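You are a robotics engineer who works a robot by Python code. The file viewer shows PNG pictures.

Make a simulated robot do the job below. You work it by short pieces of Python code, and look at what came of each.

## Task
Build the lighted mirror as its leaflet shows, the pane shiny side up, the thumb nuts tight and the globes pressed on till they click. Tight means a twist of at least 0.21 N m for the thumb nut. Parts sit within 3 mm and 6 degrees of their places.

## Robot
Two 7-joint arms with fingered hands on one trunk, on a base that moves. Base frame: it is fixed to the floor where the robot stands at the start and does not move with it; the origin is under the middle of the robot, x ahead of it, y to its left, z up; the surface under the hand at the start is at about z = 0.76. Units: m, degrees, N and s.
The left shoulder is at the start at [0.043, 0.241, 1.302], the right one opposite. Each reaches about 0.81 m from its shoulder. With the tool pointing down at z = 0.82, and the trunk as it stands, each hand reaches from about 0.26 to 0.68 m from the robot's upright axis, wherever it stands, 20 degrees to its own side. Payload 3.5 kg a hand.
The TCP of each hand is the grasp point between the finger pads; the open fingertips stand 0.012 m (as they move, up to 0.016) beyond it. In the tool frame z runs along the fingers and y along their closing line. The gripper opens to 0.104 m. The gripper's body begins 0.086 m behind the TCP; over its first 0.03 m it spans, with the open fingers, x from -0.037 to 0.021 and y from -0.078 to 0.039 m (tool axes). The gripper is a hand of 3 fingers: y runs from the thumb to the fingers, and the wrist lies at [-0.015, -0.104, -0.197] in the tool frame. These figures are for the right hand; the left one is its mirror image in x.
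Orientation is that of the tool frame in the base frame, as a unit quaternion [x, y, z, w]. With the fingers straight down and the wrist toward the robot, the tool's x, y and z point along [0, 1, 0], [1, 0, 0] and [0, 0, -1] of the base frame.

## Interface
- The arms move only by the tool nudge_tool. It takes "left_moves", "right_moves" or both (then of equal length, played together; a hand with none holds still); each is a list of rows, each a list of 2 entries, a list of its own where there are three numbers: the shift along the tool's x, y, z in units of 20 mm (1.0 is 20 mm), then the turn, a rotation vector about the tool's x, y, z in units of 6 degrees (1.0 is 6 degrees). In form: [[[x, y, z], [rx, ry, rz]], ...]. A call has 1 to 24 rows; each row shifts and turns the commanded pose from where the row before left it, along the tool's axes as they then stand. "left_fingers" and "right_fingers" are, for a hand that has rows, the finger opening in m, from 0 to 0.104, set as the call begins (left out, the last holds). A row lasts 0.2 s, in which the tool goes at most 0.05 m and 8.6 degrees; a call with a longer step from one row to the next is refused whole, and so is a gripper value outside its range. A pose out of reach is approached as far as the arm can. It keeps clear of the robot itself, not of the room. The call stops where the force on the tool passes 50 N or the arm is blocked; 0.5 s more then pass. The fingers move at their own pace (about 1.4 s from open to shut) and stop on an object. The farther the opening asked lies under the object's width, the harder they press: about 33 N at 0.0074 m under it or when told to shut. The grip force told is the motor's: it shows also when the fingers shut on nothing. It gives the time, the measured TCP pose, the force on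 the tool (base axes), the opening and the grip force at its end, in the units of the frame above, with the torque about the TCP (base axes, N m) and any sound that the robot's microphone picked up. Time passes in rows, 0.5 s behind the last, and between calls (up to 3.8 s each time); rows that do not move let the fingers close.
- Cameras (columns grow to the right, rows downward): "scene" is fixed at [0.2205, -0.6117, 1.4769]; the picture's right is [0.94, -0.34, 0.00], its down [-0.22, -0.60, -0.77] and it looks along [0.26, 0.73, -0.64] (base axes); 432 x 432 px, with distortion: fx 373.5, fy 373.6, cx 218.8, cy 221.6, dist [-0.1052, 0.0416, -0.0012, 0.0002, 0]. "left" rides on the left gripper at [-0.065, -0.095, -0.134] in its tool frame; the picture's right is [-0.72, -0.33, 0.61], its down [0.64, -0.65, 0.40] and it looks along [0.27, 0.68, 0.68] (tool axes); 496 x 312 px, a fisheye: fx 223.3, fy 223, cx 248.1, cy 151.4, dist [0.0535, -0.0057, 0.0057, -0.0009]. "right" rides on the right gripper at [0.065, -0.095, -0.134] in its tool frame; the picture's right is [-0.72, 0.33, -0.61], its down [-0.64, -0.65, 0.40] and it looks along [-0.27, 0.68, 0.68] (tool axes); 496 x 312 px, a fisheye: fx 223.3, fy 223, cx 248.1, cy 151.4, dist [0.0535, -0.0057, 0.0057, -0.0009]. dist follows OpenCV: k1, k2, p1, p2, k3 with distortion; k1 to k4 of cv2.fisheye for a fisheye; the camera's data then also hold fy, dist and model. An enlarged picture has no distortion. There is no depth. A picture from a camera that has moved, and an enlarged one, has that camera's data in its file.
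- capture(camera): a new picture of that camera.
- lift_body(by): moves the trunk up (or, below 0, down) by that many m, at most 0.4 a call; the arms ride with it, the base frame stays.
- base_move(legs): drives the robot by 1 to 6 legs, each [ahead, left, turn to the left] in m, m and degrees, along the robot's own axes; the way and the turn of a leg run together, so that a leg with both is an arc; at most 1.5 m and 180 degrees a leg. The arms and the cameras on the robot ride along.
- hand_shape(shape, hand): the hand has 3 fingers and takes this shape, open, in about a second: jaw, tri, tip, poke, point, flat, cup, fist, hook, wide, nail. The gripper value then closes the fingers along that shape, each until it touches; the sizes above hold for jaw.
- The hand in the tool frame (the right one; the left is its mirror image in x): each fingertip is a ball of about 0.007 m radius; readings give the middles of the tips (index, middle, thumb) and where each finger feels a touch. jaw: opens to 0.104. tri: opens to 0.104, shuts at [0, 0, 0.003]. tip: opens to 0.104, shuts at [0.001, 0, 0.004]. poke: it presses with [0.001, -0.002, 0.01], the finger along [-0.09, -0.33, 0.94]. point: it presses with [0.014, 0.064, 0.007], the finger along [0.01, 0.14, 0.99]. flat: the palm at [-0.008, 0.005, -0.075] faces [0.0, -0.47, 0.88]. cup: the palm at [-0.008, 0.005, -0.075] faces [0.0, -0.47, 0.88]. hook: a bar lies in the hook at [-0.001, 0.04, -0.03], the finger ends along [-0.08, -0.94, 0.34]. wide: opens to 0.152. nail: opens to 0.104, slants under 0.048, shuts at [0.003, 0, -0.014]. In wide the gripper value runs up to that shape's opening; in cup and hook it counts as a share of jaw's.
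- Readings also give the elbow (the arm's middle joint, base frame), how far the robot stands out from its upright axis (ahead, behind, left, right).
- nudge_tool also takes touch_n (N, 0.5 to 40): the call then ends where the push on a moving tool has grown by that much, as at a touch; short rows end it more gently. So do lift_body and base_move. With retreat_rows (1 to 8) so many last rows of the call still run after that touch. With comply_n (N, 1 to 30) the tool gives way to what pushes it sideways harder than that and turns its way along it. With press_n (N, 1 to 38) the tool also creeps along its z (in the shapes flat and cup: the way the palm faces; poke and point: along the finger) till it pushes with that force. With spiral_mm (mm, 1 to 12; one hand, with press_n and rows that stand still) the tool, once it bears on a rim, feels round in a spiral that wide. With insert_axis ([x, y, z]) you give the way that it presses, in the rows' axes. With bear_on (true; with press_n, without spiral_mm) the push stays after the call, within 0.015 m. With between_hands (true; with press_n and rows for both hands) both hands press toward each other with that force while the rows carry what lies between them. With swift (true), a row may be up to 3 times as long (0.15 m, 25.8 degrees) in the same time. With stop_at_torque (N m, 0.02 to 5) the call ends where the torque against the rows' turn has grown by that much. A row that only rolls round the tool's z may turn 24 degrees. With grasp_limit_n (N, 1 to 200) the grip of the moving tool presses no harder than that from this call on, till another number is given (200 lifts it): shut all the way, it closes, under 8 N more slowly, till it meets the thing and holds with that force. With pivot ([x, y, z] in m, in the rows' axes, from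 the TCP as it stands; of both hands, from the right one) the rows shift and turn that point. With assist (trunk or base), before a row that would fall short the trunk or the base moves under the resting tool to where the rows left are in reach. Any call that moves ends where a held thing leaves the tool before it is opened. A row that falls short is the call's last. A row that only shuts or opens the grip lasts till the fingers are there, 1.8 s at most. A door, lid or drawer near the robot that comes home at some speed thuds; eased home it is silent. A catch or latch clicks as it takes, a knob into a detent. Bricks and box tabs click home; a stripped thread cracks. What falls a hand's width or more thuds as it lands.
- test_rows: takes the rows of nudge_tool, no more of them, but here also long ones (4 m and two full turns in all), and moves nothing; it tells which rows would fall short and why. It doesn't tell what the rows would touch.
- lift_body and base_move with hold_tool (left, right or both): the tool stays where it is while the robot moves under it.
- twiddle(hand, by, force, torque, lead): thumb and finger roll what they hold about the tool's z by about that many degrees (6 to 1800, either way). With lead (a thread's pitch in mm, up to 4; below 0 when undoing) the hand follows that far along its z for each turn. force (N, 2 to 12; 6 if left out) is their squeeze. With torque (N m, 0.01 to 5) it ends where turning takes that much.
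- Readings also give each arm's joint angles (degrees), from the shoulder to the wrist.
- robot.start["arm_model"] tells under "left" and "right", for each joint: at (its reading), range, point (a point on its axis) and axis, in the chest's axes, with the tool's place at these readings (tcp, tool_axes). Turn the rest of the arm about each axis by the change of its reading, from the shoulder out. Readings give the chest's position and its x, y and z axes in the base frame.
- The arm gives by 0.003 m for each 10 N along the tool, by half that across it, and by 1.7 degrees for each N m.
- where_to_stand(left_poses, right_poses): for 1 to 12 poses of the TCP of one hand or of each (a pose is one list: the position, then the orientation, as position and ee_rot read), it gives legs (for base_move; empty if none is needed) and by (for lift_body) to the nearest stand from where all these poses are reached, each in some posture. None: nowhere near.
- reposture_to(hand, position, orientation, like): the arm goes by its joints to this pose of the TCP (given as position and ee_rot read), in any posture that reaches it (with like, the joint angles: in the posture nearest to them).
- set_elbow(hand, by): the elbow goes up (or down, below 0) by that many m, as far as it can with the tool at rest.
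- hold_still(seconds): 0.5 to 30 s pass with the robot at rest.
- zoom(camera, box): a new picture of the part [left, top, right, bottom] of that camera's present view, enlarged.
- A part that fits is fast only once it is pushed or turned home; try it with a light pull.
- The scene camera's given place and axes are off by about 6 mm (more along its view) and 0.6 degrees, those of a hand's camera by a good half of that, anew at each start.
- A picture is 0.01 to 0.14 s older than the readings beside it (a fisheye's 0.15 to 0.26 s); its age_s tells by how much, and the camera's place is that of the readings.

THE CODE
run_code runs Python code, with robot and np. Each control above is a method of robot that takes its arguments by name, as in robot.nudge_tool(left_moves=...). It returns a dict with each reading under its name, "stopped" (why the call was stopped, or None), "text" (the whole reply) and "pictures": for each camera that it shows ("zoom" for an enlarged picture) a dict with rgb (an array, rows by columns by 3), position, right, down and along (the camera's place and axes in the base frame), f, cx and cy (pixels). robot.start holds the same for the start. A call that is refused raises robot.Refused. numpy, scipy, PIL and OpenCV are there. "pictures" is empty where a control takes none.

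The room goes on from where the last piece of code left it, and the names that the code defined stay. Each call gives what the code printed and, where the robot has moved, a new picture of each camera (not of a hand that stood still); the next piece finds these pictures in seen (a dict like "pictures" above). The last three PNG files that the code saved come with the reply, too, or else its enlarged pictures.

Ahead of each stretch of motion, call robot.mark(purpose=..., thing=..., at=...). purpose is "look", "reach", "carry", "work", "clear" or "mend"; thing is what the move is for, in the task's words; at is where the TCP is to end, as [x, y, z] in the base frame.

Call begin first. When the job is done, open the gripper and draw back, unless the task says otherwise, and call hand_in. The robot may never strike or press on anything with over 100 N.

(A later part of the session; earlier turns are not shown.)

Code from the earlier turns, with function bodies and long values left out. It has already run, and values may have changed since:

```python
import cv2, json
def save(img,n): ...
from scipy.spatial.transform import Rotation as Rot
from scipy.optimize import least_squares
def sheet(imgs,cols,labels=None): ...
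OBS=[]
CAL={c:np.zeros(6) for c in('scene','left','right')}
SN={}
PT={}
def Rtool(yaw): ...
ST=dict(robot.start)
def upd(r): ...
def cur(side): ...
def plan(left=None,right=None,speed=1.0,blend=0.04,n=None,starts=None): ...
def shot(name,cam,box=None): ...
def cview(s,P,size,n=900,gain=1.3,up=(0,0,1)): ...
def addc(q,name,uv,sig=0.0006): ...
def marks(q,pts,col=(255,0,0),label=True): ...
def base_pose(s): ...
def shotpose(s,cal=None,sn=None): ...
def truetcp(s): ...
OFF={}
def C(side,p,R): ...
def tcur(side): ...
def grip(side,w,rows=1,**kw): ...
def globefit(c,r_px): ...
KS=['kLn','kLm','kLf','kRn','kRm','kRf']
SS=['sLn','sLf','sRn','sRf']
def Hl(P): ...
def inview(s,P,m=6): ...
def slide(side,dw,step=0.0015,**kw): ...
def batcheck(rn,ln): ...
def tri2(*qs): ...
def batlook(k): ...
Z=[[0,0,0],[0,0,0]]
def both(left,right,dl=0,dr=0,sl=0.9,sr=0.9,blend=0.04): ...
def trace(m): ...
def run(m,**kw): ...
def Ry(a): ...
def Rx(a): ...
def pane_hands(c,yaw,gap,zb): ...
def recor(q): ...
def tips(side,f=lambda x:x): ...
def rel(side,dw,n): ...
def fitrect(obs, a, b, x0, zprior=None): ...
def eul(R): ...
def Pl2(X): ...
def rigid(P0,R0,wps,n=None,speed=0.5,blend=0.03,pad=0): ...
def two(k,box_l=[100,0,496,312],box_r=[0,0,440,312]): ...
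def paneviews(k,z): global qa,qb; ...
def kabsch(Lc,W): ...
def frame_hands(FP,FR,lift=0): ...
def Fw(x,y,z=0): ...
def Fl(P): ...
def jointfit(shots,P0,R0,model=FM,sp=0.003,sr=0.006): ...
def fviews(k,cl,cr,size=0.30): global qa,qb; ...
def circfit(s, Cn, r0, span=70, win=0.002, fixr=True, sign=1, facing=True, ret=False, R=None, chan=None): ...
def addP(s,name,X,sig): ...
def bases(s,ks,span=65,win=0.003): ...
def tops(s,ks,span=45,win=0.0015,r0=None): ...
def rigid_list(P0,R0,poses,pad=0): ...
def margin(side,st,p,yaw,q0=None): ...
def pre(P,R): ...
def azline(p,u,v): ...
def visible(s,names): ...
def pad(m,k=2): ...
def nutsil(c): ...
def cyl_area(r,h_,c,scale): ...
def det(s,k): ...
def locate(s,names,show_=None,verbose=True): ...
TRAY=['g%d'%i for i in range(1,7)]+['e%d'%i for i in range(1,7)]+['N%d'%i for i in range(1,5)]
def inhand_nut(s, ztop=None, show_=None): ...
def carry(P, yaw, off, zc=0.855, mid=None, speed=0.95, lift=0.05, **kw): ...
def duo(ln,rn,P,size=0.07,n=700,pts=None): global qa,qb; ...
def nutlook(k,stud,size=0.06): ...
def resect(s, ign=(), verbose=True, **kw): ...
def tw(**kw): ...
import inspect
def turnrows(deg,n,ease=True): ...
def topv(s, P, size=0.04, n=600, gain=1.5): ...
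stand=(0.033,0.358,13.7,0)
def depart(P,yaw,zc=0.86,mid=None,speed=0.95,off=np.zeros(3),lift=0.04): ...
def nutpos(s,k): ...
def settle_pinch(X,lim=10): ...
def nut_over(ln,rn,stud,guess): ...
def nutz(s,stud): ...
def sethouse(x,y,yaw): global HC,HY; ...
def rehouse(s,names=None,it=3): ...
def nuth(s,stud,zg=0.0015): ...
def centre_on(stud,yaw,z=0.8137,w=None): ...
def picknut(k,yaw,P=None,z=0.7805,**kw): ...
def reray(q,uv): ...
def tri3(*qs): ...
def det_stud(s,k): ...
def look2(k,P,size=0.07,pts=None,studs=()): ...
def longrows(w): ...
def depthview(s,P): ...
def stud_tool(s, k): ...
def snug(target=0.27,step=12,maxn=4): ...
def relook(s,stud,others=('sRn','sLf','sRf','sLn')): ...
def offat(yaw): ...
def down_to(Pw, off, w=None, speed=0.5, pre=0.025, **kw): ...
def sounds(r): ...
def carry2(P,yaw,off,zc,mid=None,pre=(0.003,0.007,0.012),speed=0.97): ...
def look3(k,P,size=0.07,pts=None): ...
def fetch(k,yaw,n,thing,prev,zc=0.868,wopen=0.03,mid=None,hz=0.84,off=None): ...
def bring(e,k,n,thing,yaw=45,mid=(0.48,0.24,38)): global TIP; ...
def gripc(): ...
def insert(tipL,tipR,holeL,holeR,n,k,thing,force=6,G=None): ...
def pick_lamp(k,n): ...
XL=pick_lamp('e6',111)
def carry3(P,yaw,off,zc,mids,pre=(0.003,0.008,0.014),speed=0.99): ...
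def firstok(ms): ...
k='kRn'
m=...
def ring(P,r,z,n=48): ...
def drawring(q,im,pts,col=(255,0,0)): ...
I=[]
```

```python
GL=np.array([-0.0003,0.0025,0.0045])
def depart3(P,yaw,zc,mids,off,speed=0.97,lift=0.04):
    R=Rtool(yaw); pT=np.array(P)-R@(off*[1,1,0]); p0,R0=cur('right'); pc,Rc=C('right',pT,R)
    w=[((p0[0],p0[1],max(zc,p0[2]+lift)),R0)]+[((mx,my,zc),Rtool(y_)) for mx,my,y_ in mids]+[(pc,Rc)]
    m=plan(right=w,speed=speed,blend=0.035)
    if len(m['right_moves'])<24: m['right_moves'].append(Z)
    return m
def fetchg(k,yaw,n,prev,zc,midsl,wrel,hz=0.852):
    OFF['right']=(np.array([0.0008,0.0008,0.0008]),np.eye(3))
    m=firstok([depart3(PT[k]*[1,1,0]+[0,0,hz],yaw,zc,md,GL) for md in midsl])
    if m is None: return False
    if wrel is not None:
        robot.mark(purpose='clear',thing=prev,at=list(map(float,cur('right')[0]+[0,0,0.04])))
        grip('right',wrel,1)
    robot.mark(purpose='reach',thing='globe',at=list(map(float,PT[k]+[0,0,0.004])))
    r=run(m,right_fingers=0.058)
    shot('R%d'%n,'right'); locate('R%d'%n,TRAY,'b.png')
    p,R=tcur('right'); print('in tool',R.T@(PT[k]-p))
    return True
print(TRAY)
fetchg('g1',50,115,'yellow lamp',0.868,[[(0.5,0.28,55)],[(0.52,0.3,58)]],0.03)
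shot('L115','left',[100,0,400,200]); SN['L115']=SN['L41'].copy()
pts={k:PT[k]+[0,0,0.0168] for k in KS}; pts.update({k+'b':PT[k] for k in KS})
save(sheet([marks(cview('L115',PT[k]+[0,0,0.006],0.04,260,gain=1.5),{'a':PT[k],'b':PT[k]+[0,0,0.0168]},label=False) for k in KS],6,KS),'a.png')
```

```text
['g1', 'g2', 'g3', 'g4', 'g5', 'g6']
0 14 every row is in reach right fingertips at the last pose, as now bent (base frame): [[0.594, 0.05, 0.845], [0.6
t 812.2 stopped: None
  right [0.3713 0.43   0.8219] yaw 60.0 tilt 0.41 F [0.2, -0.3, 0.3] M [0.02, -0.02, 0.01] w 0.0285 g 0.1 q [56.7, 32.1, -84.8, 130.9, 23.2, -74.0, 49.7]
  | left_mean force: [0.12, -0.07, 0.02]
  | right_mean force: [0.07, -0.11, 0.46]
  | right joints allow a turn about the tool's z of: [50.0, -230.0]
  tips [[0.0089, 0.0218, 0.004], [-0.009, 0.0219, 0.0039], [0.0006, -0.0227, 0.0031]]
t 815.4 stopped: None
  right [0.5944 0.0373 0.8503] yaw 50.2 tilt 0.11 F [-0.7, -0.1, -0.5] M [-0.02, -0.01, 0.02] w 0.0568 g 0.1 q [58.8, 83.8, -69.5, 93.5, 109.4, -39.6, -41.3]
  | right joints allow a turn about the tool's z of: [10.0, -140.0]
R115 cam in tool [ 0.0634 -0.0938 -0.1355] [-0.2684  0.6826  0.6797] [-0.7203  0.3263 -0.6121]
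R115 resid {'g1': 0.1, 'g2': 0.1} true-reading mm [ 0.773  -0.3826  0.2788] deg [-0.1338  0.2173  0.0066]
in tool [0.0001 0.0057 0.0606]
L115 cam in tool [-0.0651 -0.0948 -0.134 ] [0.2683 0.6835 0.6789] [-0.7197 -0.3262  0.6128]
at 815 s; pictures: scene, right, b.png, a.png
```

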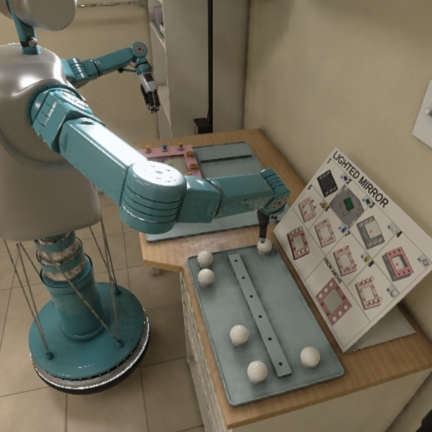

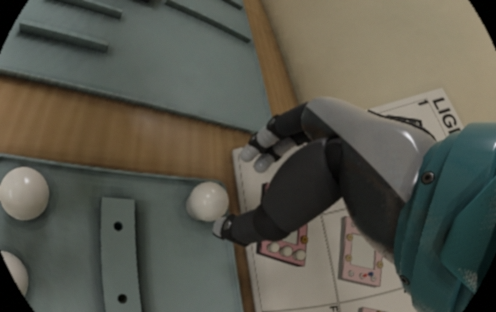

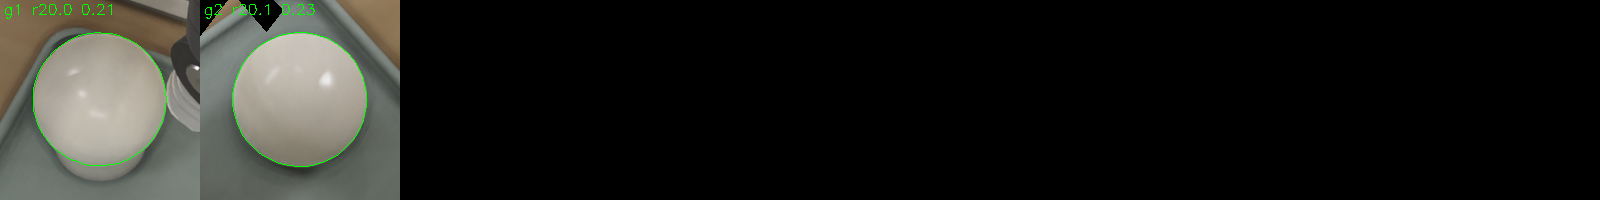

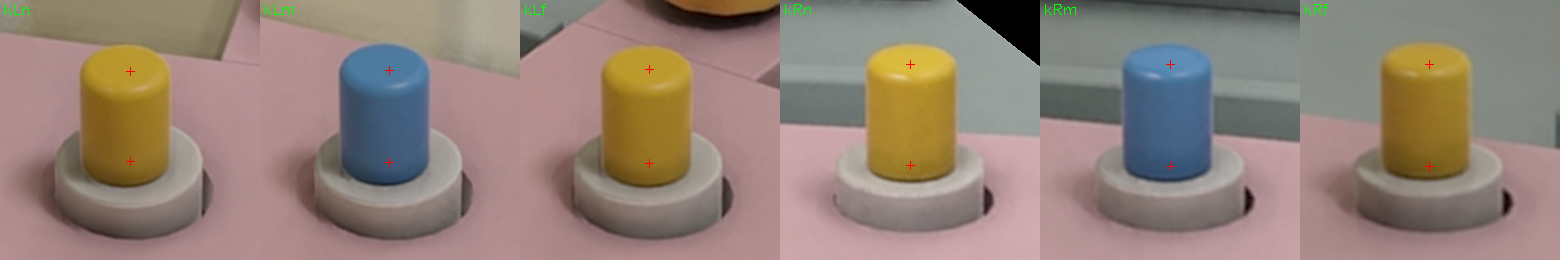

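```python
def globe_tool(s,guess,size=0.06,n=300):
    # sphere centre from its outline in one picture (radius 20 mm gives the range)
    q=cview(s,guess,size,n); uv,R_,err=globefit(q,n*0.02/size)
    o,dd=reray(q,uv); rng=0.02*np.hypot(q['f'],R_)/R_
    im=q['rgb'].copy(); cv2.circle(im,(int(round(uv[0])),int(round(uv[1]))),int(round(R_)),(0,255,0),1)
    return o+dd*rng,err,im,q,uv
r=down_to(PT['g1'],GL,None,pre=0.03)
shot('R116','right',[0,0,400,312]); locate('R116',TRAY,'b.png')
p,R=tcur('right'); X=R.T@(PT['g1']-p); print(X)
Pg,err,im,_,_=globe_tool('R116',PT['g1']); print(Pg-PT['g1'],err)
save(cview('R116',PT['g1'],0.11,600)['rgb'],'a.png')
```

```text
t 816.7 stopped: None
  right [0.5958 0.0412 0.7929] yaw 49.9 tilt 0.00 F [0.7, -0.8, 0.7] M [0.01, 0.02, 0.02] w 0.0568 g 0.1 q [57.6, 78.7, -76.2, 87.8, 112.5, -32.4, -47.1]
  | right joints allow a turn about the tool's z of: [10.0, -130.0]
R116 cam in tool [ 0.0635 -0.096  -0.1354] [-0.2704  0.6849  0.6766] [-0.7192  0.3235 -0.6149]
no landmarks
no landmarks
no landmarks
[-0.0016  0.0024  0.0039]
[ 0.009   0.0027 -0.0103] 1.1173397311128284
at 817 s; pictures: scene, right, b.png, a.png
```

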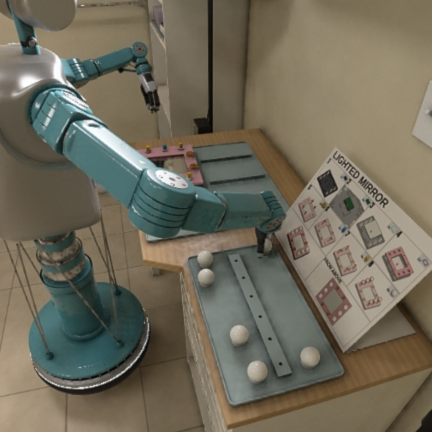

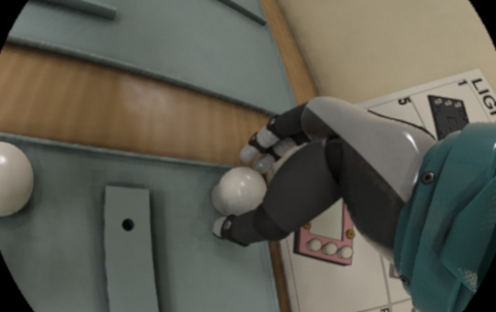

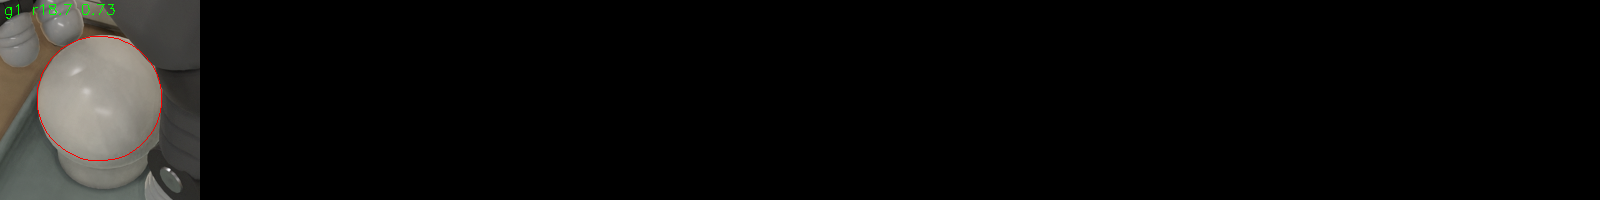

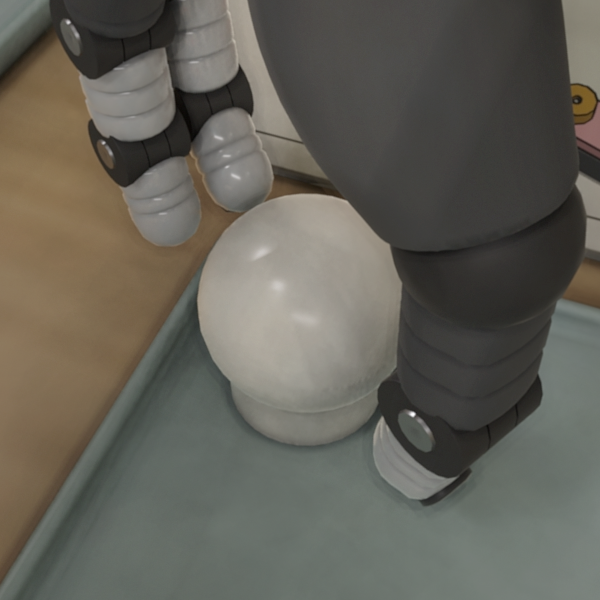

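```python
def gfit(s,guess,arcs=((-118,15),),size=0.06,n=360,wd0=0.22):
    q=cview(s,guess,size,n); g1=cv2.GaussianBlur(q['rgb'].astype(np.float32),(0,0),1.2)
    R_=n*0.02/size*1.006; cx=cy=(n-1)/2
    for wd in (wd0,0.08,0.04):
        pts=[]
        for a0,a1 in arcs:
            for a_ in np.radians(np.arange(a0,a1+1,3)):
                rs=np.arange(R_*(1-wd),R_*(1+wd),0.25); xs=cx+rs*np.sin(a_); ys=cy-rs*np.cos(a_)
                v=cv2.remap(g1,xs.astype('f4')[None],ys.astype('f4')[None],cv2.INTER_LINEAR)[0]; j=np.argmax(np.linalg.norm(v[4:]-v[:-4],axis=1))+2; pts.append((xs[j],ys[j]))
        pts=np.array(pts); best=None
        for t in range(60):
            i,j=np.random.choice(len(pts),2,replace=False); a,b=pts[i],pts[j]; L=np.linalg.norm(a-b)
            if L<R_*0.5 or L>1.9*R_: continue
            mid=(a+b)/2; nn=np.array([-(b-a)[1],(b-a)[0]])/L; h=np.sqrt(R_**2-L*L/4)
            for c in (mid+h*nn,mid-h*nn):
                sc=(np.abs(np.hypot(*(pts-c).T)-R_)<1.2).sum()
                if best is None or sc>best[0]: best=(sc,c)
        f=least_squares(lambda x:np.hypot(*(pts-x).T)-R_,best[1],loss='cauchy',f_scale=0.7); cx,cy=f.x
    im=q['rgb'].copy()
    for a_ in np.radians(np.arange(0,360,5)): cv2.circle(im,(int(round(cx+R_*np.sin(a_))),int(round(cy-R_*np.cos(a_)))),1,(0,255,0),-1)
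    return q,(cx,cy),im,best[0]/len(pts)
def globe_on_tray(s,k):
    # in the tool frame as read with this picture, from the ray and the known height
    SN[s]=SN[HOV].copy() if not any(o[0]==s for o in OBS) else SN[s]
    q,uv,im,sc=gfit(s,PT[k]); o,dd=reray(q,uv); Pw=o+dd*(0.7899-o[2])/dd[2]
    p,R=truetcp(s); print('fit',round(sc,2),'globe-PT',Pw-PT[k]); return R.T@(Pw-p),im
HOV='R115'
X,im=globe_on_tray('R116','g1'); print(X)
d=X-GL
r=run({'right_moves':[[list(map(float,d*0.85/0.02)),[0,0,0]],Z,Z,Z,Z,Z]},right_fingers=0.0,grasp_limit_n=16); print(ST['right_fingertips'])
shot('R117','right',[0,0,400,312])
XG,im2=globe_on_tray('R117','g1'); print(XG)
save(sheet([im,im2],2),'a.png')
```

```text
fit 1.0 globe-PT [-0.0007 -0.0027 -0.    ]
[-0.0022  0.0008  0.0037]
t 818.4 stopped: None
  right [0.5946 0.0379 0.7936] yaw 49.9 tilt 0.00 F [0.4, -0.3, -0.1] M [0.0, 0.0, -0.01] w 0.0309 g 16.0 q [57.4, 79.0, -75.9, 87.5, 113.2, -32.6, -47.9]
  | left_mean force: [-0.17, -0.12, -0.06]
  | right_mean force: [-0.09, 0.12, 0.13]
  | right_touch: [[0.0084, 0.018, 0.0037], [-0.0069, 0.0168, 0.0025], [0.0018, -0.0194, 0.0029]]
  | right joints allow a turn about the tool's z of: [10.0, -130.0]
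[[0.0082, 0.022, 0.004], [-0.0085, 0.0202, 0.0029], [0.0002, -0.0242, 0.0031]]
R117 cam in tool [ 0.0626 -0.0933 -0.1359] [-0.2694  0.6847  0.6772] [-0.7193  0.3246 -0.6143]
fit 1.0 globe-PT [-0.0004 -0.0023 -0.    ]
[-0.0003  0.002   0.0048]
at 818 s; pictures: scene, right, a.png
```

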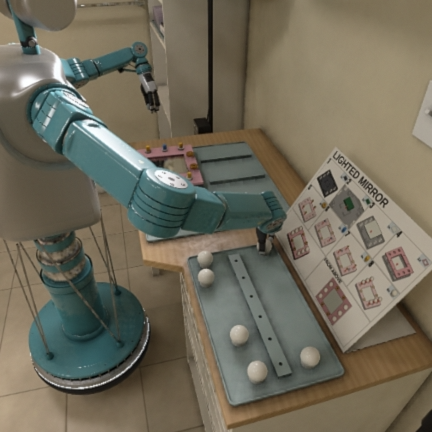

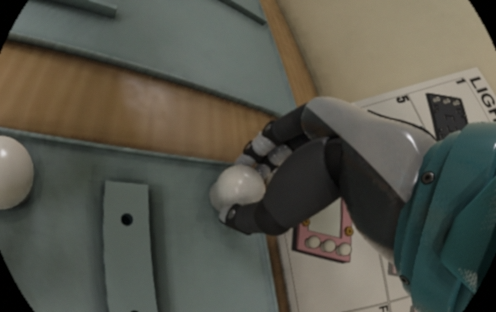

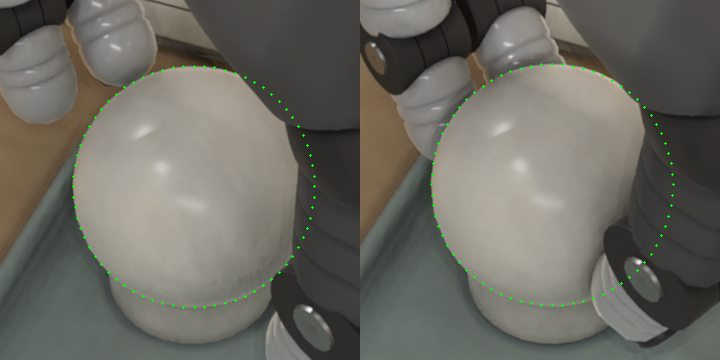

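```python
def bringg(g,k,n,yaw,midsl,zc=0.882):
    OFF['right']=(np.array([0.001,-0.0008,0.001]),np.eye(3))
    m=firstok([carry3(PT[k]+[0,0,0.0495],yaw,XG,zc,md,pre=(0.006,0.016)) for md in midsl])
    if m is None: return
    if g in TRAY: TRAY.remove(g)
    robot.mark(purpose='carry',thing='globe',at=list(map(float,PT[k]+[0,0,0.023])))
    r=run(m)
    if m['right_moves'][-1]!=Z: r=upd(robot.hold_still(seconds=0.5))
    lookg(n,k)
def lookg(n,k,size=0.09):
    ln,rn='L%d'%n,'R%d'%n
    shot(ln,'left',[100,0,400,200]); SN[ln]=SN['L41'].copy()
    shot(rn,'right',[0,0,400,312])
    for it in range(2):
        for st in SS:
            if inview(rn,PT[st]):
                c,uv,im=det_stud(rn,st)
                if uv is not None: addc(c,st,uv,0.001)
        resect(rn,verbose=it==1)
    p,R=tcur('right'); Pg=p+R@XG; print('globe-socket',Pg-PT[k])
    duo(ln,rn,(PT[k]+Pg)/2+[0,0,0.003],size,pts={'s':PT[k],'g':Pg})
bringg('g1','kLf',118,65,[[(0.54,0.3,58)]])
```

```text
0 19 every row is in reach right fingertips at the last pose, as now bent (base frame): [[0.526, 0.65, 0.856], [0.5
t 822.7 stopped: None
  right [0.5235 0.6237 0.8594] yaw 64.9 tilt 0.36 F [-0.6, 0.1, -0.6] M [0.01, -0.01, -0.05] w 0.0285 g 16.0 q [80.1, -1.6, -85.9, 68.3, 56.9, -52.2, 23.8]
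  | right_touch: [[0.0083, 0.017, 0.0045], [-0.0068, 0.0169, 0.0027], [0.0003, -0.0185, 0.003]]
  | right joints allow a turn about the tool's z of: [70.0, -50.0]
L118 cam in tool [-0.0651 -0.0948 -0.134 ] [0.2684 0.6836 0.6787] [-0.7196 -0.3262  0.613 ]
R118 cam in tool [ 0.0645 -0.0957 -0.1354] [-0.2697  0.6845  0.6773] [-0.7198  0.3238 -0.614 ]
R118 resid {'sLn': 0.1, 'sLf': 0.1} true-reading mm [ 0.9127 -2.0077 -1.0981] deg [-0.0723  0.0257 -0.1171]
globe-socket [ 0.0007 -0.0034  0.0481]
at 823 s; pictures: scene, right, a.png
```

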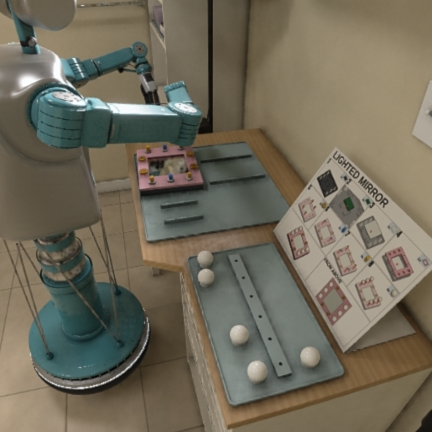

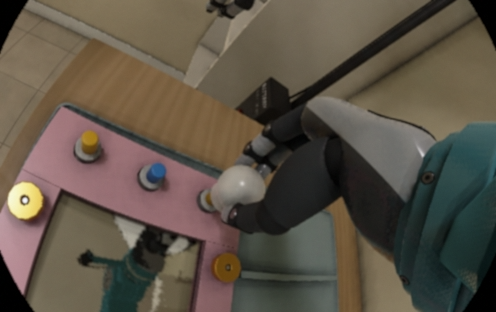

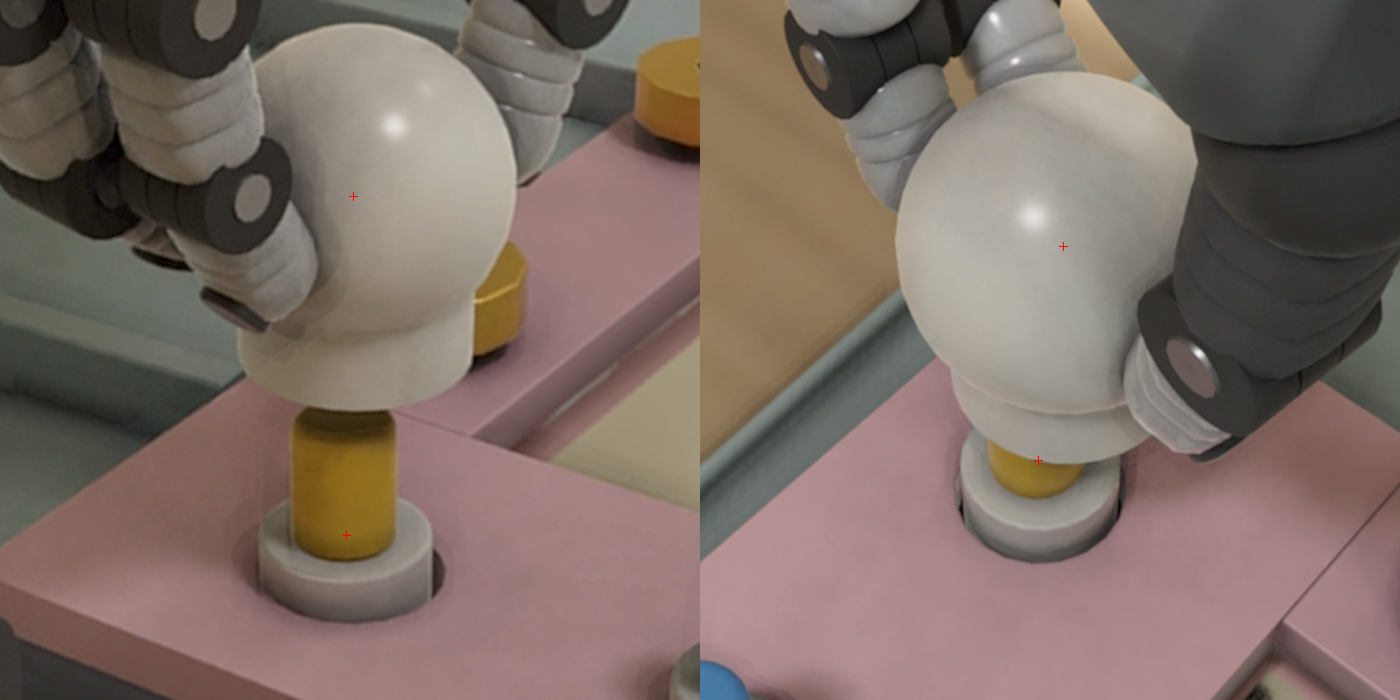

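```python
def proj(q,P):
    d=np.atleast_2d(P)-q['position']; z=d@q['along']; return np.stack([q['f']*(d@q['right'])/z+q['cx'],q['f']*(d@q['down'])/z+q['cy']],1)
def ringfit(s,guess,r,arc=(-75,75),size=0.05,n=400,wd=0.0025,sign=0):
    q=cview(s,guess,size,n,gain=1.4); g=cv2.GaussianBlur(q['rgb'].astype('f4'),(0,0),1.2)
    az=np.arctan2(-q['along'][1],-q['along'][0]); a=az+np.radians(np.arange(arc[0],arc[1]+1,3))
    U=proj(q,guess+r*np.stack([np.cos(a),np.sin(a),0*a],1)); T=np.gradient(U,axis=0); N=np.stack([T[:,1],-T[:,0]],1); N/=np.linalg.norm(N,axis=1)[:,None]
    c0=proj(q,guess)[0]; N*=np.sign(((U-c0)*N).sum(1))[:,None]
    w=int(wd*n/size); best=None
    def E(U_):
        A=cv2.remap(g,(U_[:,0]+N[:,0]*1.5).astype('f4')[None],(U_[:,1]+N[:,1]*1.5).astype('f4')[None],cv2.INTER_LINEAR)[0]
        B=cv2.remap(g,(U_[:,0]-N[:,0]*1.5).astype('f4')[None],(U_[:,1]-N[:,1]*1.5).astype('f4')[None],cv2.INTER_LINEAR)[0]
        return np.sqrt(np.linalg.norm(A-B,axis=1)).sum()
    for dx in range(-w,w+1):
        for dy in range(-w,w+1):
            e=E(U+[dx,dy])
            if best is None or e>best[0]: best=(e,dx,dy)
    b0=best
    for dx in np.arange(-1,1.01,0.25):
        for dy in np.arange(-1,1.01,0.25):
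            e=E(U+[b0[1]+dx,b0[2]+dy])
            if e>best[0]: best=(e,b0[1]+dx,b0[2]+dy)
    sh=np.array(best[1:]); im=q['rgb'].copy()
    for u in (U+sh)[::2]: cv2.circle(im,(int(round(u[0])),int(round(u[1]))),1,(0,255,0),-1)
    return q,tuple(c0+sh),im
def measure_globe(n,k,sock=True,larc=((-10,115),),name='a.png',neckL=(-75,75),neckR=(-80,35)):
    ln,rn='L%d'%n,'R%d'%n
    p,R=tcur('right'); Pg=p+R@XG
    a=gfit(ln,Pg,larc,wd0=0.15); b=gfit(rn,Pg,wd0=0.15); Pg,e1=tri3(a[:2],b[:2])
    c=ringfit(ln,Pg-[0,0,0.024],0.0151,neckL); d=ringfit(rn,Pg-[0,0,0.024],0.0151,neckR); Pn,e2=tri3(c[:2],d[:2])
    ims=[a[2],b[2],c[2],d[2]]; Psk=PT[k].copy(); e3=0
    if sock:
        e=ringfit(ln,PT[k]-[0,0,0.0002],0.0113,(-80,80),wd=0.0015); f=ringfit(rn,PT[k]-[0,0,0.0002],0.0113,(-70,70),wd=0.002); Psk,e3=tri3(e[:2],f[:2]); ims+=[e[2],f[2]]
    save(sheet([cv2.resize(i,(400,400)) for i in ims],4 if not sock else 3),name)
    print('sphere-PT',Pg-PT[k],'neck-PT',Pn-PT[k],'socket-PT',Psk-PT[k],'err mm',np.round([e1*1e3,e2*1e3,e3*1e3],2)); print('neck-sphere',Pn-Pg,'neck-socket',Pn-Psk,'sphere in tool',R.T@(Pg-p))
    return Pg,Pn,Psk
Pg,Pn,Psk=measure_globe(118,'kLf')
```

```text
Traceback (most recent call last):
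  File "code185", line 2, in gfit
    q=cview(s,guess,size,n); g1=cv2.GaussianBlur(q['rgb'].astype(np.float32),(0,0),1.2)
  File "code17", line 12, in cview
    q=view(cps(s),P,size,n,gain,up); q['shot']=s; q['corr']=shotpose(s)[1].copy(); return q
  File "code5", line 9, in view
    img=render(ps,o+cam_ray(q,gx,gy))
  File "code2", line 51, in render
    img+=s*ww[...,None]; w+=ww
    ^^^^^^^^^^^^^^^^^^^
ValueError: operands could not be broadcast together with shapes (360,360,3) (360,2,3) (360,360,3)
at 823 s; pictures: none, as the robot has not moved
```

```python
import linecache,re
myproj=proj
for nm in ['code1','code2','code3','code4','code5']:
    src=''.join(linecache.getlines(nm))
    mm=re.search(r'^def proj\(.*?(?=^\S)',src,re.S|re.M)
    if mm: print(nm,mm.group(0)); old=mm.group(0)
exec(old)
src=inspect.getsource(ringfit).replace('proj(','myproj('); exec(src)
Pg,Pn,Psk=measure_globe(118,'kLf')
```

```text
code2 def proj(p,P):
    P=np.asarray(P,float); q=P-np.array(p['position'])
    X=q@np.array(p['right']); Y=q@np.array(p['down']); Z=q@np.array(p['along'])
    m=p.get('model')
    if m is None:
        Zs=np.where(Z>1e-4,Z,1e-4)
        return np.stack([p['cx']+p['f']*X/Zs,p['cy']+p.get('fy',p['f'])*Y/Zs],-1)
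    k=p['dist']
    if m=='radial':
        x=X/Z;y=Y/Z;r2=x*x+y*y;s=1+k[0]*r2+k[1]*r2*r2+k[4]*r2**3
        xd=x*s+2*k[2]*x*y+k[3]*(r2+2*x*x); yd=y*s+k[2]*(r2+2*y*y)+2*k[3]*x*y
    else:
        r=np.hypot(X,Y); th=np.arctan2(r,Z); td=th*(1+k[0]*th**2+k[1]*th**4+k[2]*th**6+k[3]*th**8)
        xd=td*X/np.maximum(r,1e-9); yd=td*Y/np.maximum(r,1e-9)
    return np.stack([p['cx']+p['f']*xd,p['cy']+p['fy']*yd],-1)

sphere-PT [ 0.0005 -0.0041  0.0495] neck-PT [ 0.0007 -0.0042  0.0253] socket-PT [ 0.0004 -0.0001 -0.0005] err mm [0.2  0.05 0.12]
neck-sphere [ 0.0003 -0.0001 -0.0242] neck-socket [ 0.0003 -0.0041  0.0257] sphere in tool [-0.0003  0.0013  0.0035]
at 823 s; pictures: a.png
```

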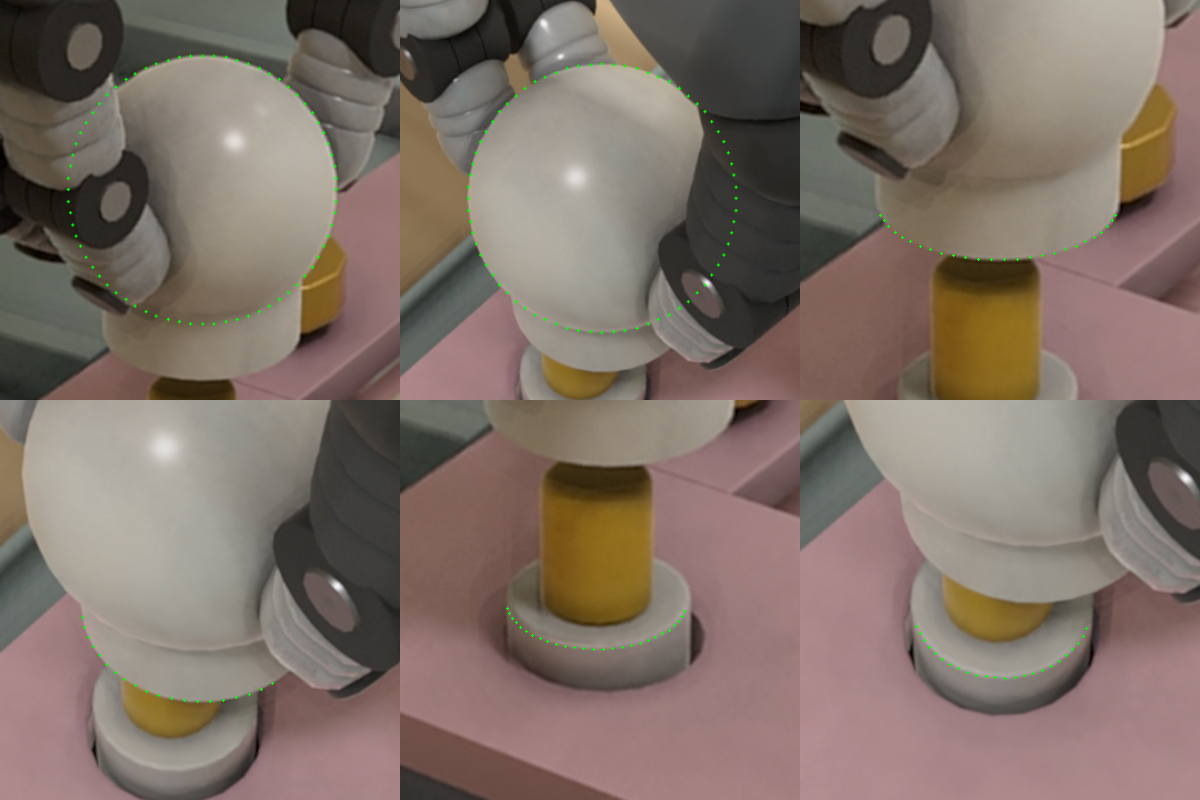

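```python
p,R=tcur('right'); XG=R.T@(Pg-p)
def lower_globe(Pn,Psk,gap=0.0035):
    d=Psk+[0,0,gap]-Pn; p0,R0=cur('right')
    return run(pad(plan(right=[(p0+d*[1,1,0.2],R0),(p0+d,R0)],n=6,blend=0.004),1),touch_n=5)
r=lower_globe(Pn,Psk)
lookg(119,'kLf',0.07)
Psk0=Psk.copy()
Pg,Pn,_=measure_globe(119,'kLf',sock=False,name='b.png'); print(Pn-Psk0)
```

```text
t 824.2 stopped: None
  right [0.5249 0.6296 0.8379] yaw 64.9 tilt 0.36 F [-0.5, 0.9, -0.2] M [-0.01, 0.0, -0.02] w 0.0287 g 15.9 q [78.1, -3.6, -86.3, 63.8, 56.3, -49.7, 21.9]
  | right_touch: [[0.0082, 0.0179, 0.0038], [-0.0069, 0.0167, 0.003], [0.0012, -0.0191, 0.003]]
  | right joints allow a turn about the tool's z of: [60.0, -40.0]
L119 cam in tool [-0.065  -0.0948 -0.1341] [0.2682 0.6835 0.6789] [-0.7198 -0.3262  0.6128]
R119 cam in tool [ 0.0633 -0.0957 -0.1364] [-0.2687  0.685   0.6772] [-0.7196  0.3246 -0.6139]
R119 resid {'sLf': 0.0} true-reading mm [ 0.7638 -1.7595  2.1024] deg [-0.0247  0.0769 -0.1776]
globe-socket [0.0017 0.0021 0.0312]
sphere-PT [0.0021 0.0024 0.0303] neck-PT [0.0022 0.0023 0.0063] socket-PT [0. 0. 0.] err mm [0.15 0.11 0.  ]
neck-sphere [ 0.0001 -0.0001 -0.024 ] neck-socket [0.0022 0.0023 0.0063] sphere in tool [-0.0005  0.0018  0.0043]
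[0.0018 0.0025 0.0068]
at 824 s; pictures: scene, right, a.png, b.png
```

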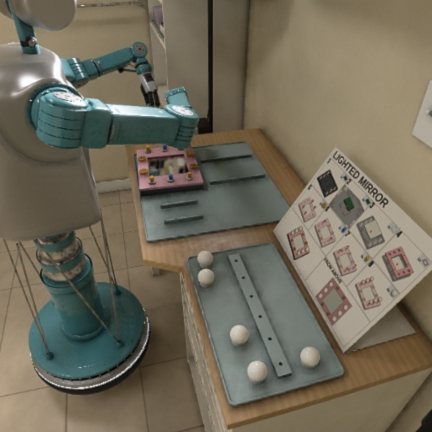

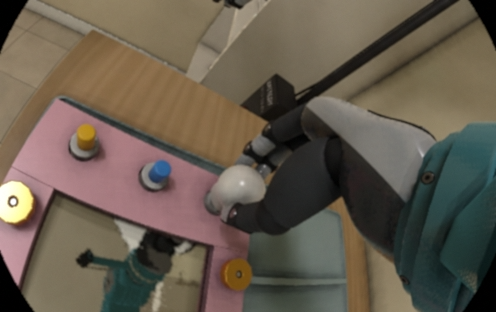

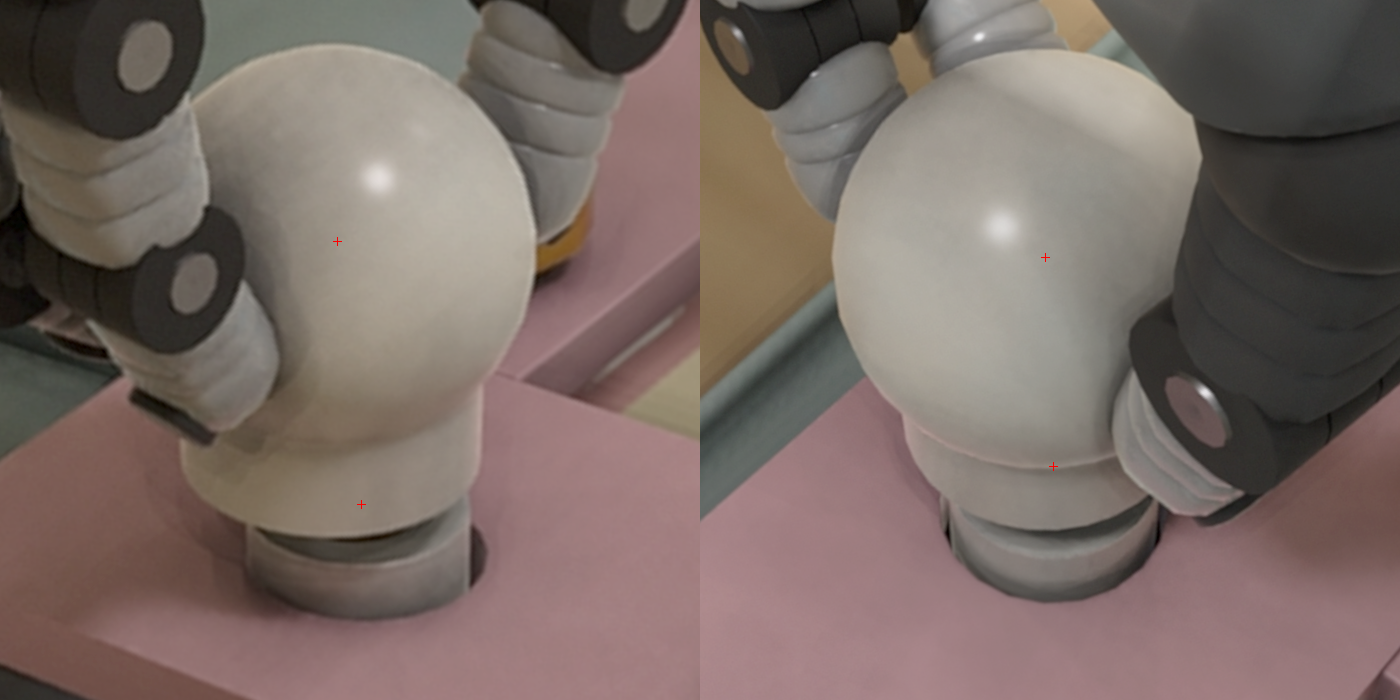

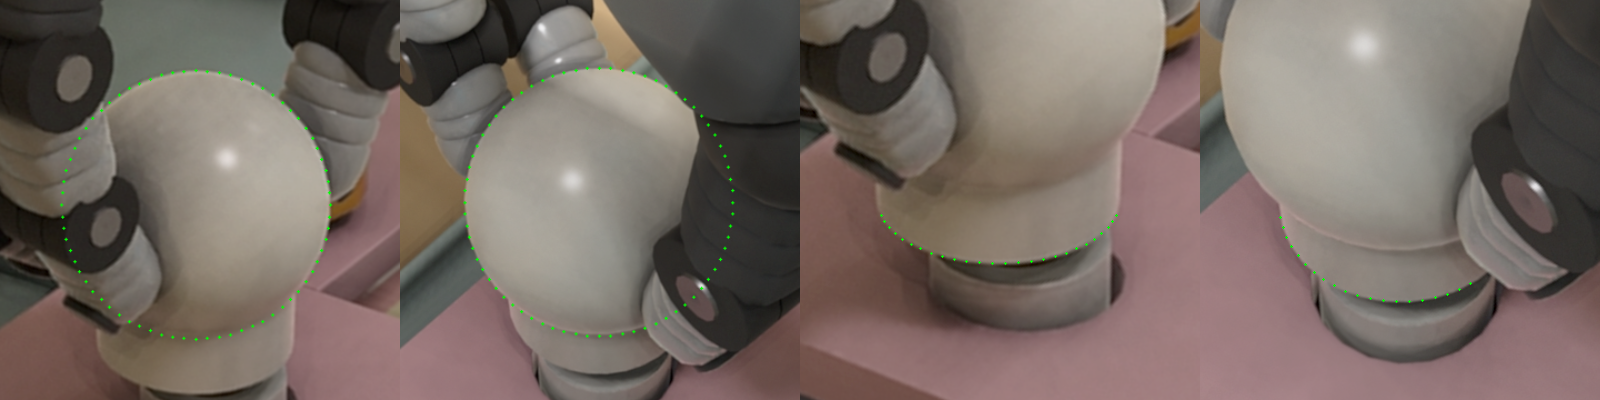

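```python
p,R=tcur('right'); XG=R.T@(Pg-p)
d=(Psk0-Pn)*[1,1,0]; dl=cur('right')[1].T@d/0.02
robot.mark(purpose='work',thing='globe',at=list(map(float,PT['kLf']+[0,0,0.022])))
row=lambda v:[list(map(float,v)),[0,0,0]]
r=run({'right_moves':[row(dl)]+[Z]*8},press_n=6); print(sounds(r))
lookg(120,'kLf',0.07)
Pg,Pn,_=measure_globe(120,'kLf',sock=False,name='b.png'); print(Pn-Psk0)
```

```text
t 826.5 stopped: None
  right [0.5229 0.6269 0.8265] yaw 64.9 tilt 0.16 F [3.1, 1.6, 4.0] M [0.0, 0.0, -0.04] w 0.0296 g 15.8 q [76.9, -3.7, -86.8, 63.1, 55.5, -49.0, 21.7]
  | left_mean force: [0.06, 0.09, -0.06]
  | right_mean force: [0.45, 0.34, 2.19]
  | right_touch: [[0.0081, 0.0166, 0.0047], [-0.0071, 0.0166, 0.0035], [0.0006, -0.02, 0.0028]]
  | right joints allow a turn about the tool's z of: [60.0, -40.0]
  | heard: snap
['heard: snap']
L120 cam in tool [-0.065  -0.0947 -0.1341] [0.2683 0.6835 0.6789] [-0.7198 -0.3261  0.6128]
R120 cam in tool [ 0.063  -0.0952 -0.1355] [-0.2696  0.6822  0.6796] [-0.72    0.3258 -0.6127]
R120 resid {'sLf': 0.0} true-reading mm [ 1.2702 -1.1714  1.0317] deg [-0.1806  0.1521 -0.2298]
globe-socket [0.0006 0.0003 0.0178]
sphere-PT [0.0003 0.0002 0.0183] neck-PT [ 0.0001  0.0003 -0.006 ] socket-PT [0. 0. 0.] err mm [0.08 0.27 0.  ]
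neck-sphere [-0.0002  0.0001 -0.0243] neck-socket [ 0.0001  0.0003 -0.006 ] sphere in tool [-0.0003  0.0016  0.0038]
[-0.0004  0.0004 -0.0056]
at 827 s; pictures: scene, right, a.png, b.png
```

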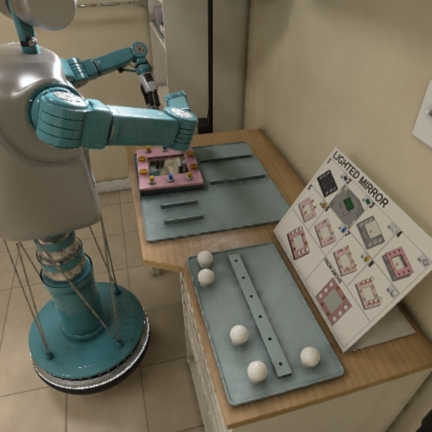

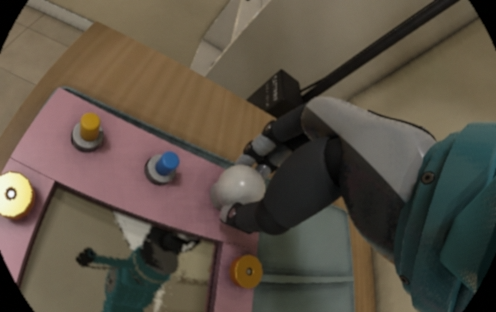

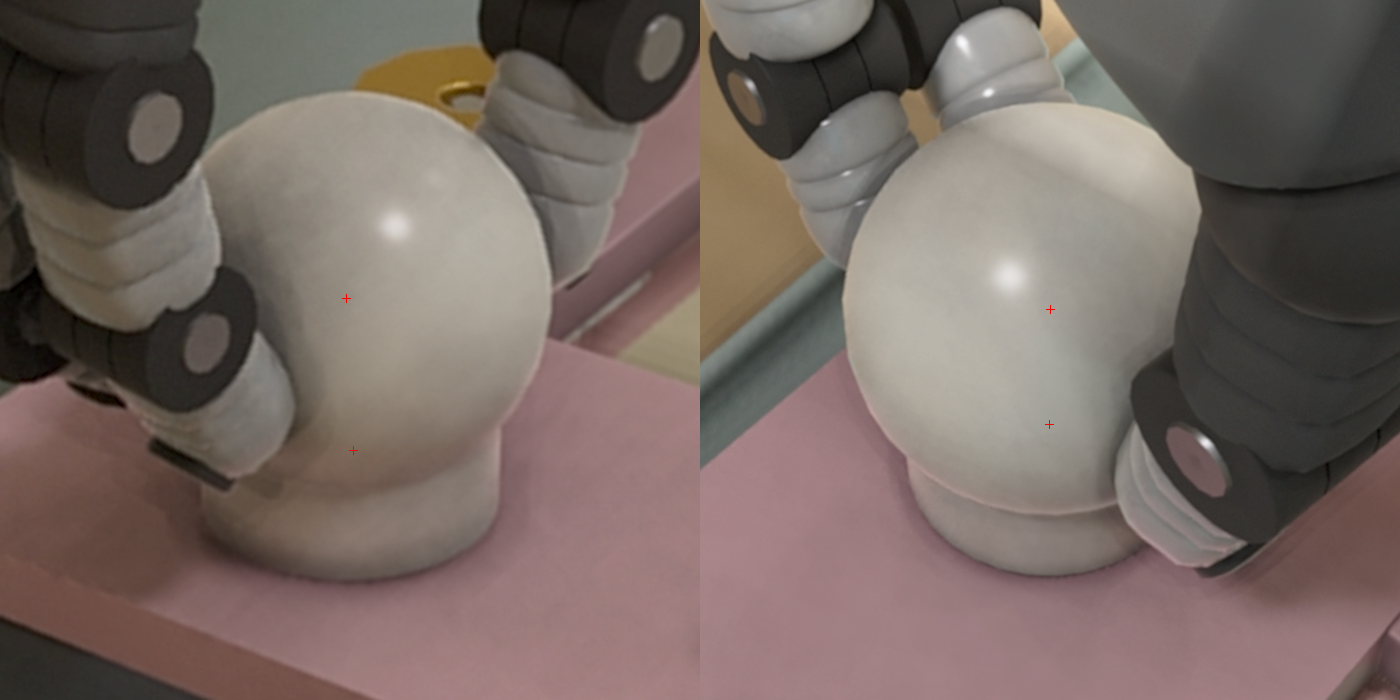

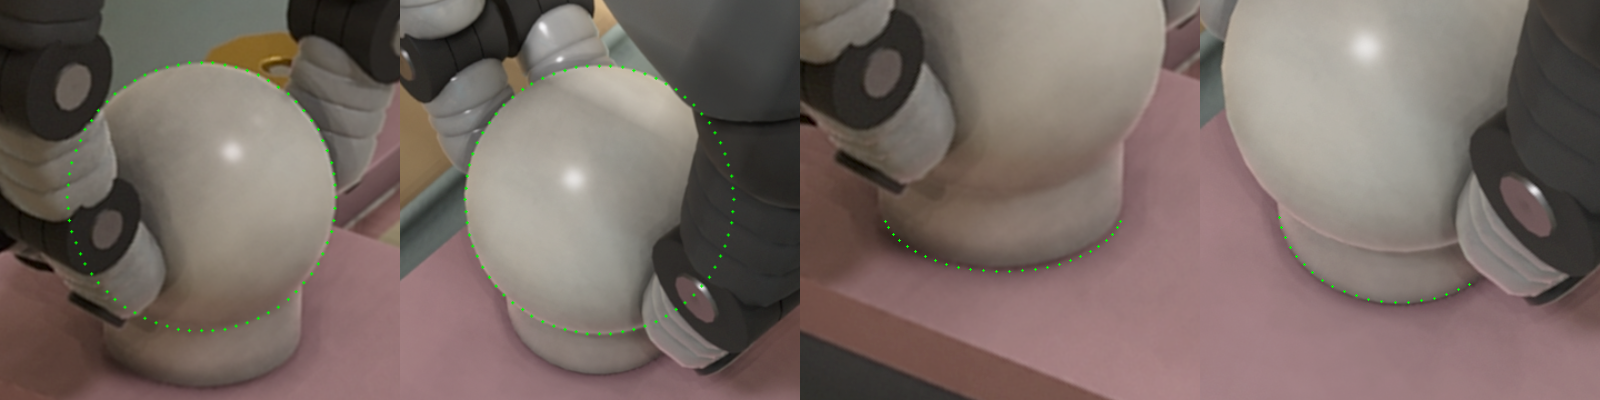

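```python
def pullcheck(n,k,mm=6.0):
    r=run({'right_moves':[[[0,0,-mm/20/3],[0,0,0]]]*3+[Z,Z,Z]}); print(sounds(r))
    s='L%d'%n; shot(s,'left',[100,0,400,200]); SN[s]=SN['L41'].copy()
    c=ringfit(s,PT[k]-[0,0,0.006],0.0151,(-60,75)); o,dd=reray(c[0],c[1]); t=((PT[k]-o)[:2]@dd[:2])/(dd[:2]@dd[:2]); print('neck height',o+t*dd-PT[k])
    save(c[2],'a.png'); return r
r=pullcheck(121,'kLf')
```

```text
t 827.8 stopped: None
  right [0.5228 0.6261 0.8274] yaw 64.7 tilt 0.16 F [3.5, 2.7, -6.8] M [0.03, -0.03, 0.06] w 0.0285 g 16.1 q [77.0, -3.4, -86.7, 63.8, 55.4, -49.5, 22.1]
  | left_mean force: [0.06, 0.16, -0.23]
  | right_mean force: [3.0, 3.06, -6.46]
  | right_touch: [[0.0077, 0.0185, 0.0037], [-0.0071, 0.0181, 0.0033], [0.0006, -0.0182, 0.003]]
  | right joints allow a turn about the tool's z of: [60.0, -40.0]
[]
L121 cam in tool [-0.0645 -0.0972 -0.1343] [0.2698 0.6839 0.6779] [-0.718  -0.3262  0.6149]
neck height [ 0.0015  0.0008 -0.0076]
at 828 s; pictures: scene, a.png
```

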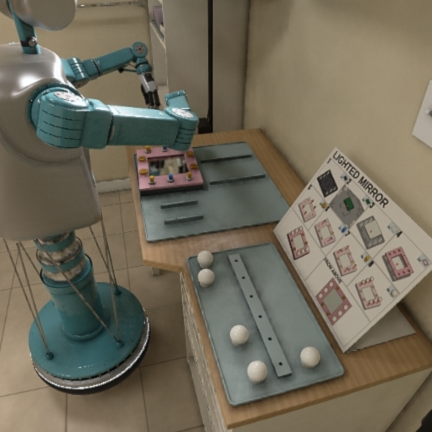

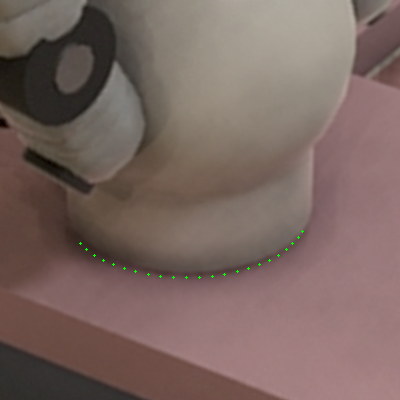

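```python
LREF=shotpose('L118')
def fixleft(s):
    o,R=base_pose(s); x=np.concatenate([R.T@(LREF[0]-o),Rot.from_matrix(R.T@LREF[1]).as_rotvec()]); SN[s]=x-CAL['left']
def release_g():
    robot.mark(purpose='clear',thing='globe',at=list(map(float,cur('right')[0]+[0,0,0.045])))
    run({'right_moves':[[[0,0,0.12],[0,0,0]],Z,Z]},right_fingers=0.056)
def pickg(k,n):
    global HOV,XG
    HOV='R%d'%n
    r=down_to(PT[k],GL,None,pre=0.03)
    s='R%d'%(n+1); shot(s,'right',[0,0,400,312]); SN[s]=SN[HOV].copy()
    X,im=globe_on_tray(s,k); print(X); d=X-GL
    if np.abs(d[:2]).max()>0.005: save(im,'a.png'); print('too far'); return False
    r=run({'right_moves':[[list(map(float,d*0.8/0.02)),[0,0,0]],Z,Z,Z,Z,Z]},right_fingers=0.0,grasp_limit_n=16); print(ST['right_fingertips'])
    s='R%d'%(n+2); shot(s,'right',[0,0,400,312]); SN[s]=SN[HOV].copy()
    XG,im2=globe_on_tray(s,k); print(XG)
    save(sheet([im,im2],2),'a.png'); return True
release_g()
ok=fetchg('g3',35,122,'globe',0.875,[[(0.49,0.24,50)],[(0.5,0.2,48)],[(0.52,0.2,48)]],None)
```

```text
t 828.9 stopped: None
  right [0.5216 0.6274 0.8284] yaw 64.9 tilt 0.26 F [-0.4, 0.3, 0.8] M [-0.01, 0.0, 0.01] w 0.0504 g 0.1 q [77.0, -3.5, -86.6, 63.8, 55.4, -49.4, 22.0]
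  | left_mean force: [-0.13, 0.08, 0.02]
  | right_mean force: [0.48, 0.37, -0.53]
  | right joints allow a turn about the tool's z of: [60.0, -40.0]
0 18 every row is in reach right fingertips at the last pose, as now bent (base frame): [[0.433, 0.009, 0.847], [0.
t 832.7 stopped: None
  right [ 0.4124 -0.0149  0.8516] yaw 35.1 tilt 0.26 F [0.5, 0.4, -0.2] M [0.01, 0.02, 0.0] w 0.057 g 0.0 q [60.7, 118.0, -96.4, 126.5, 107.7, -11.8, -35.9]
  | right joints allow a turn about the tool's z of: [0.0, -190.0]
R122 cam in tool [ 0.0629 -0.0946 -0.1366] [-0.2648  0.6857  0.678 ] [-0.7206  0.3265 -0.6116]
R122 resid {'g2': 0.2, 'g3': 0.2} true-reading mm [1.7733 0.855  0.752 ] deg [0.1794 0.1797 0.0498]
in tool [ 0.0008 -0.0011  0.0625]
at 833 s; pictures: scene, right, b.png
```

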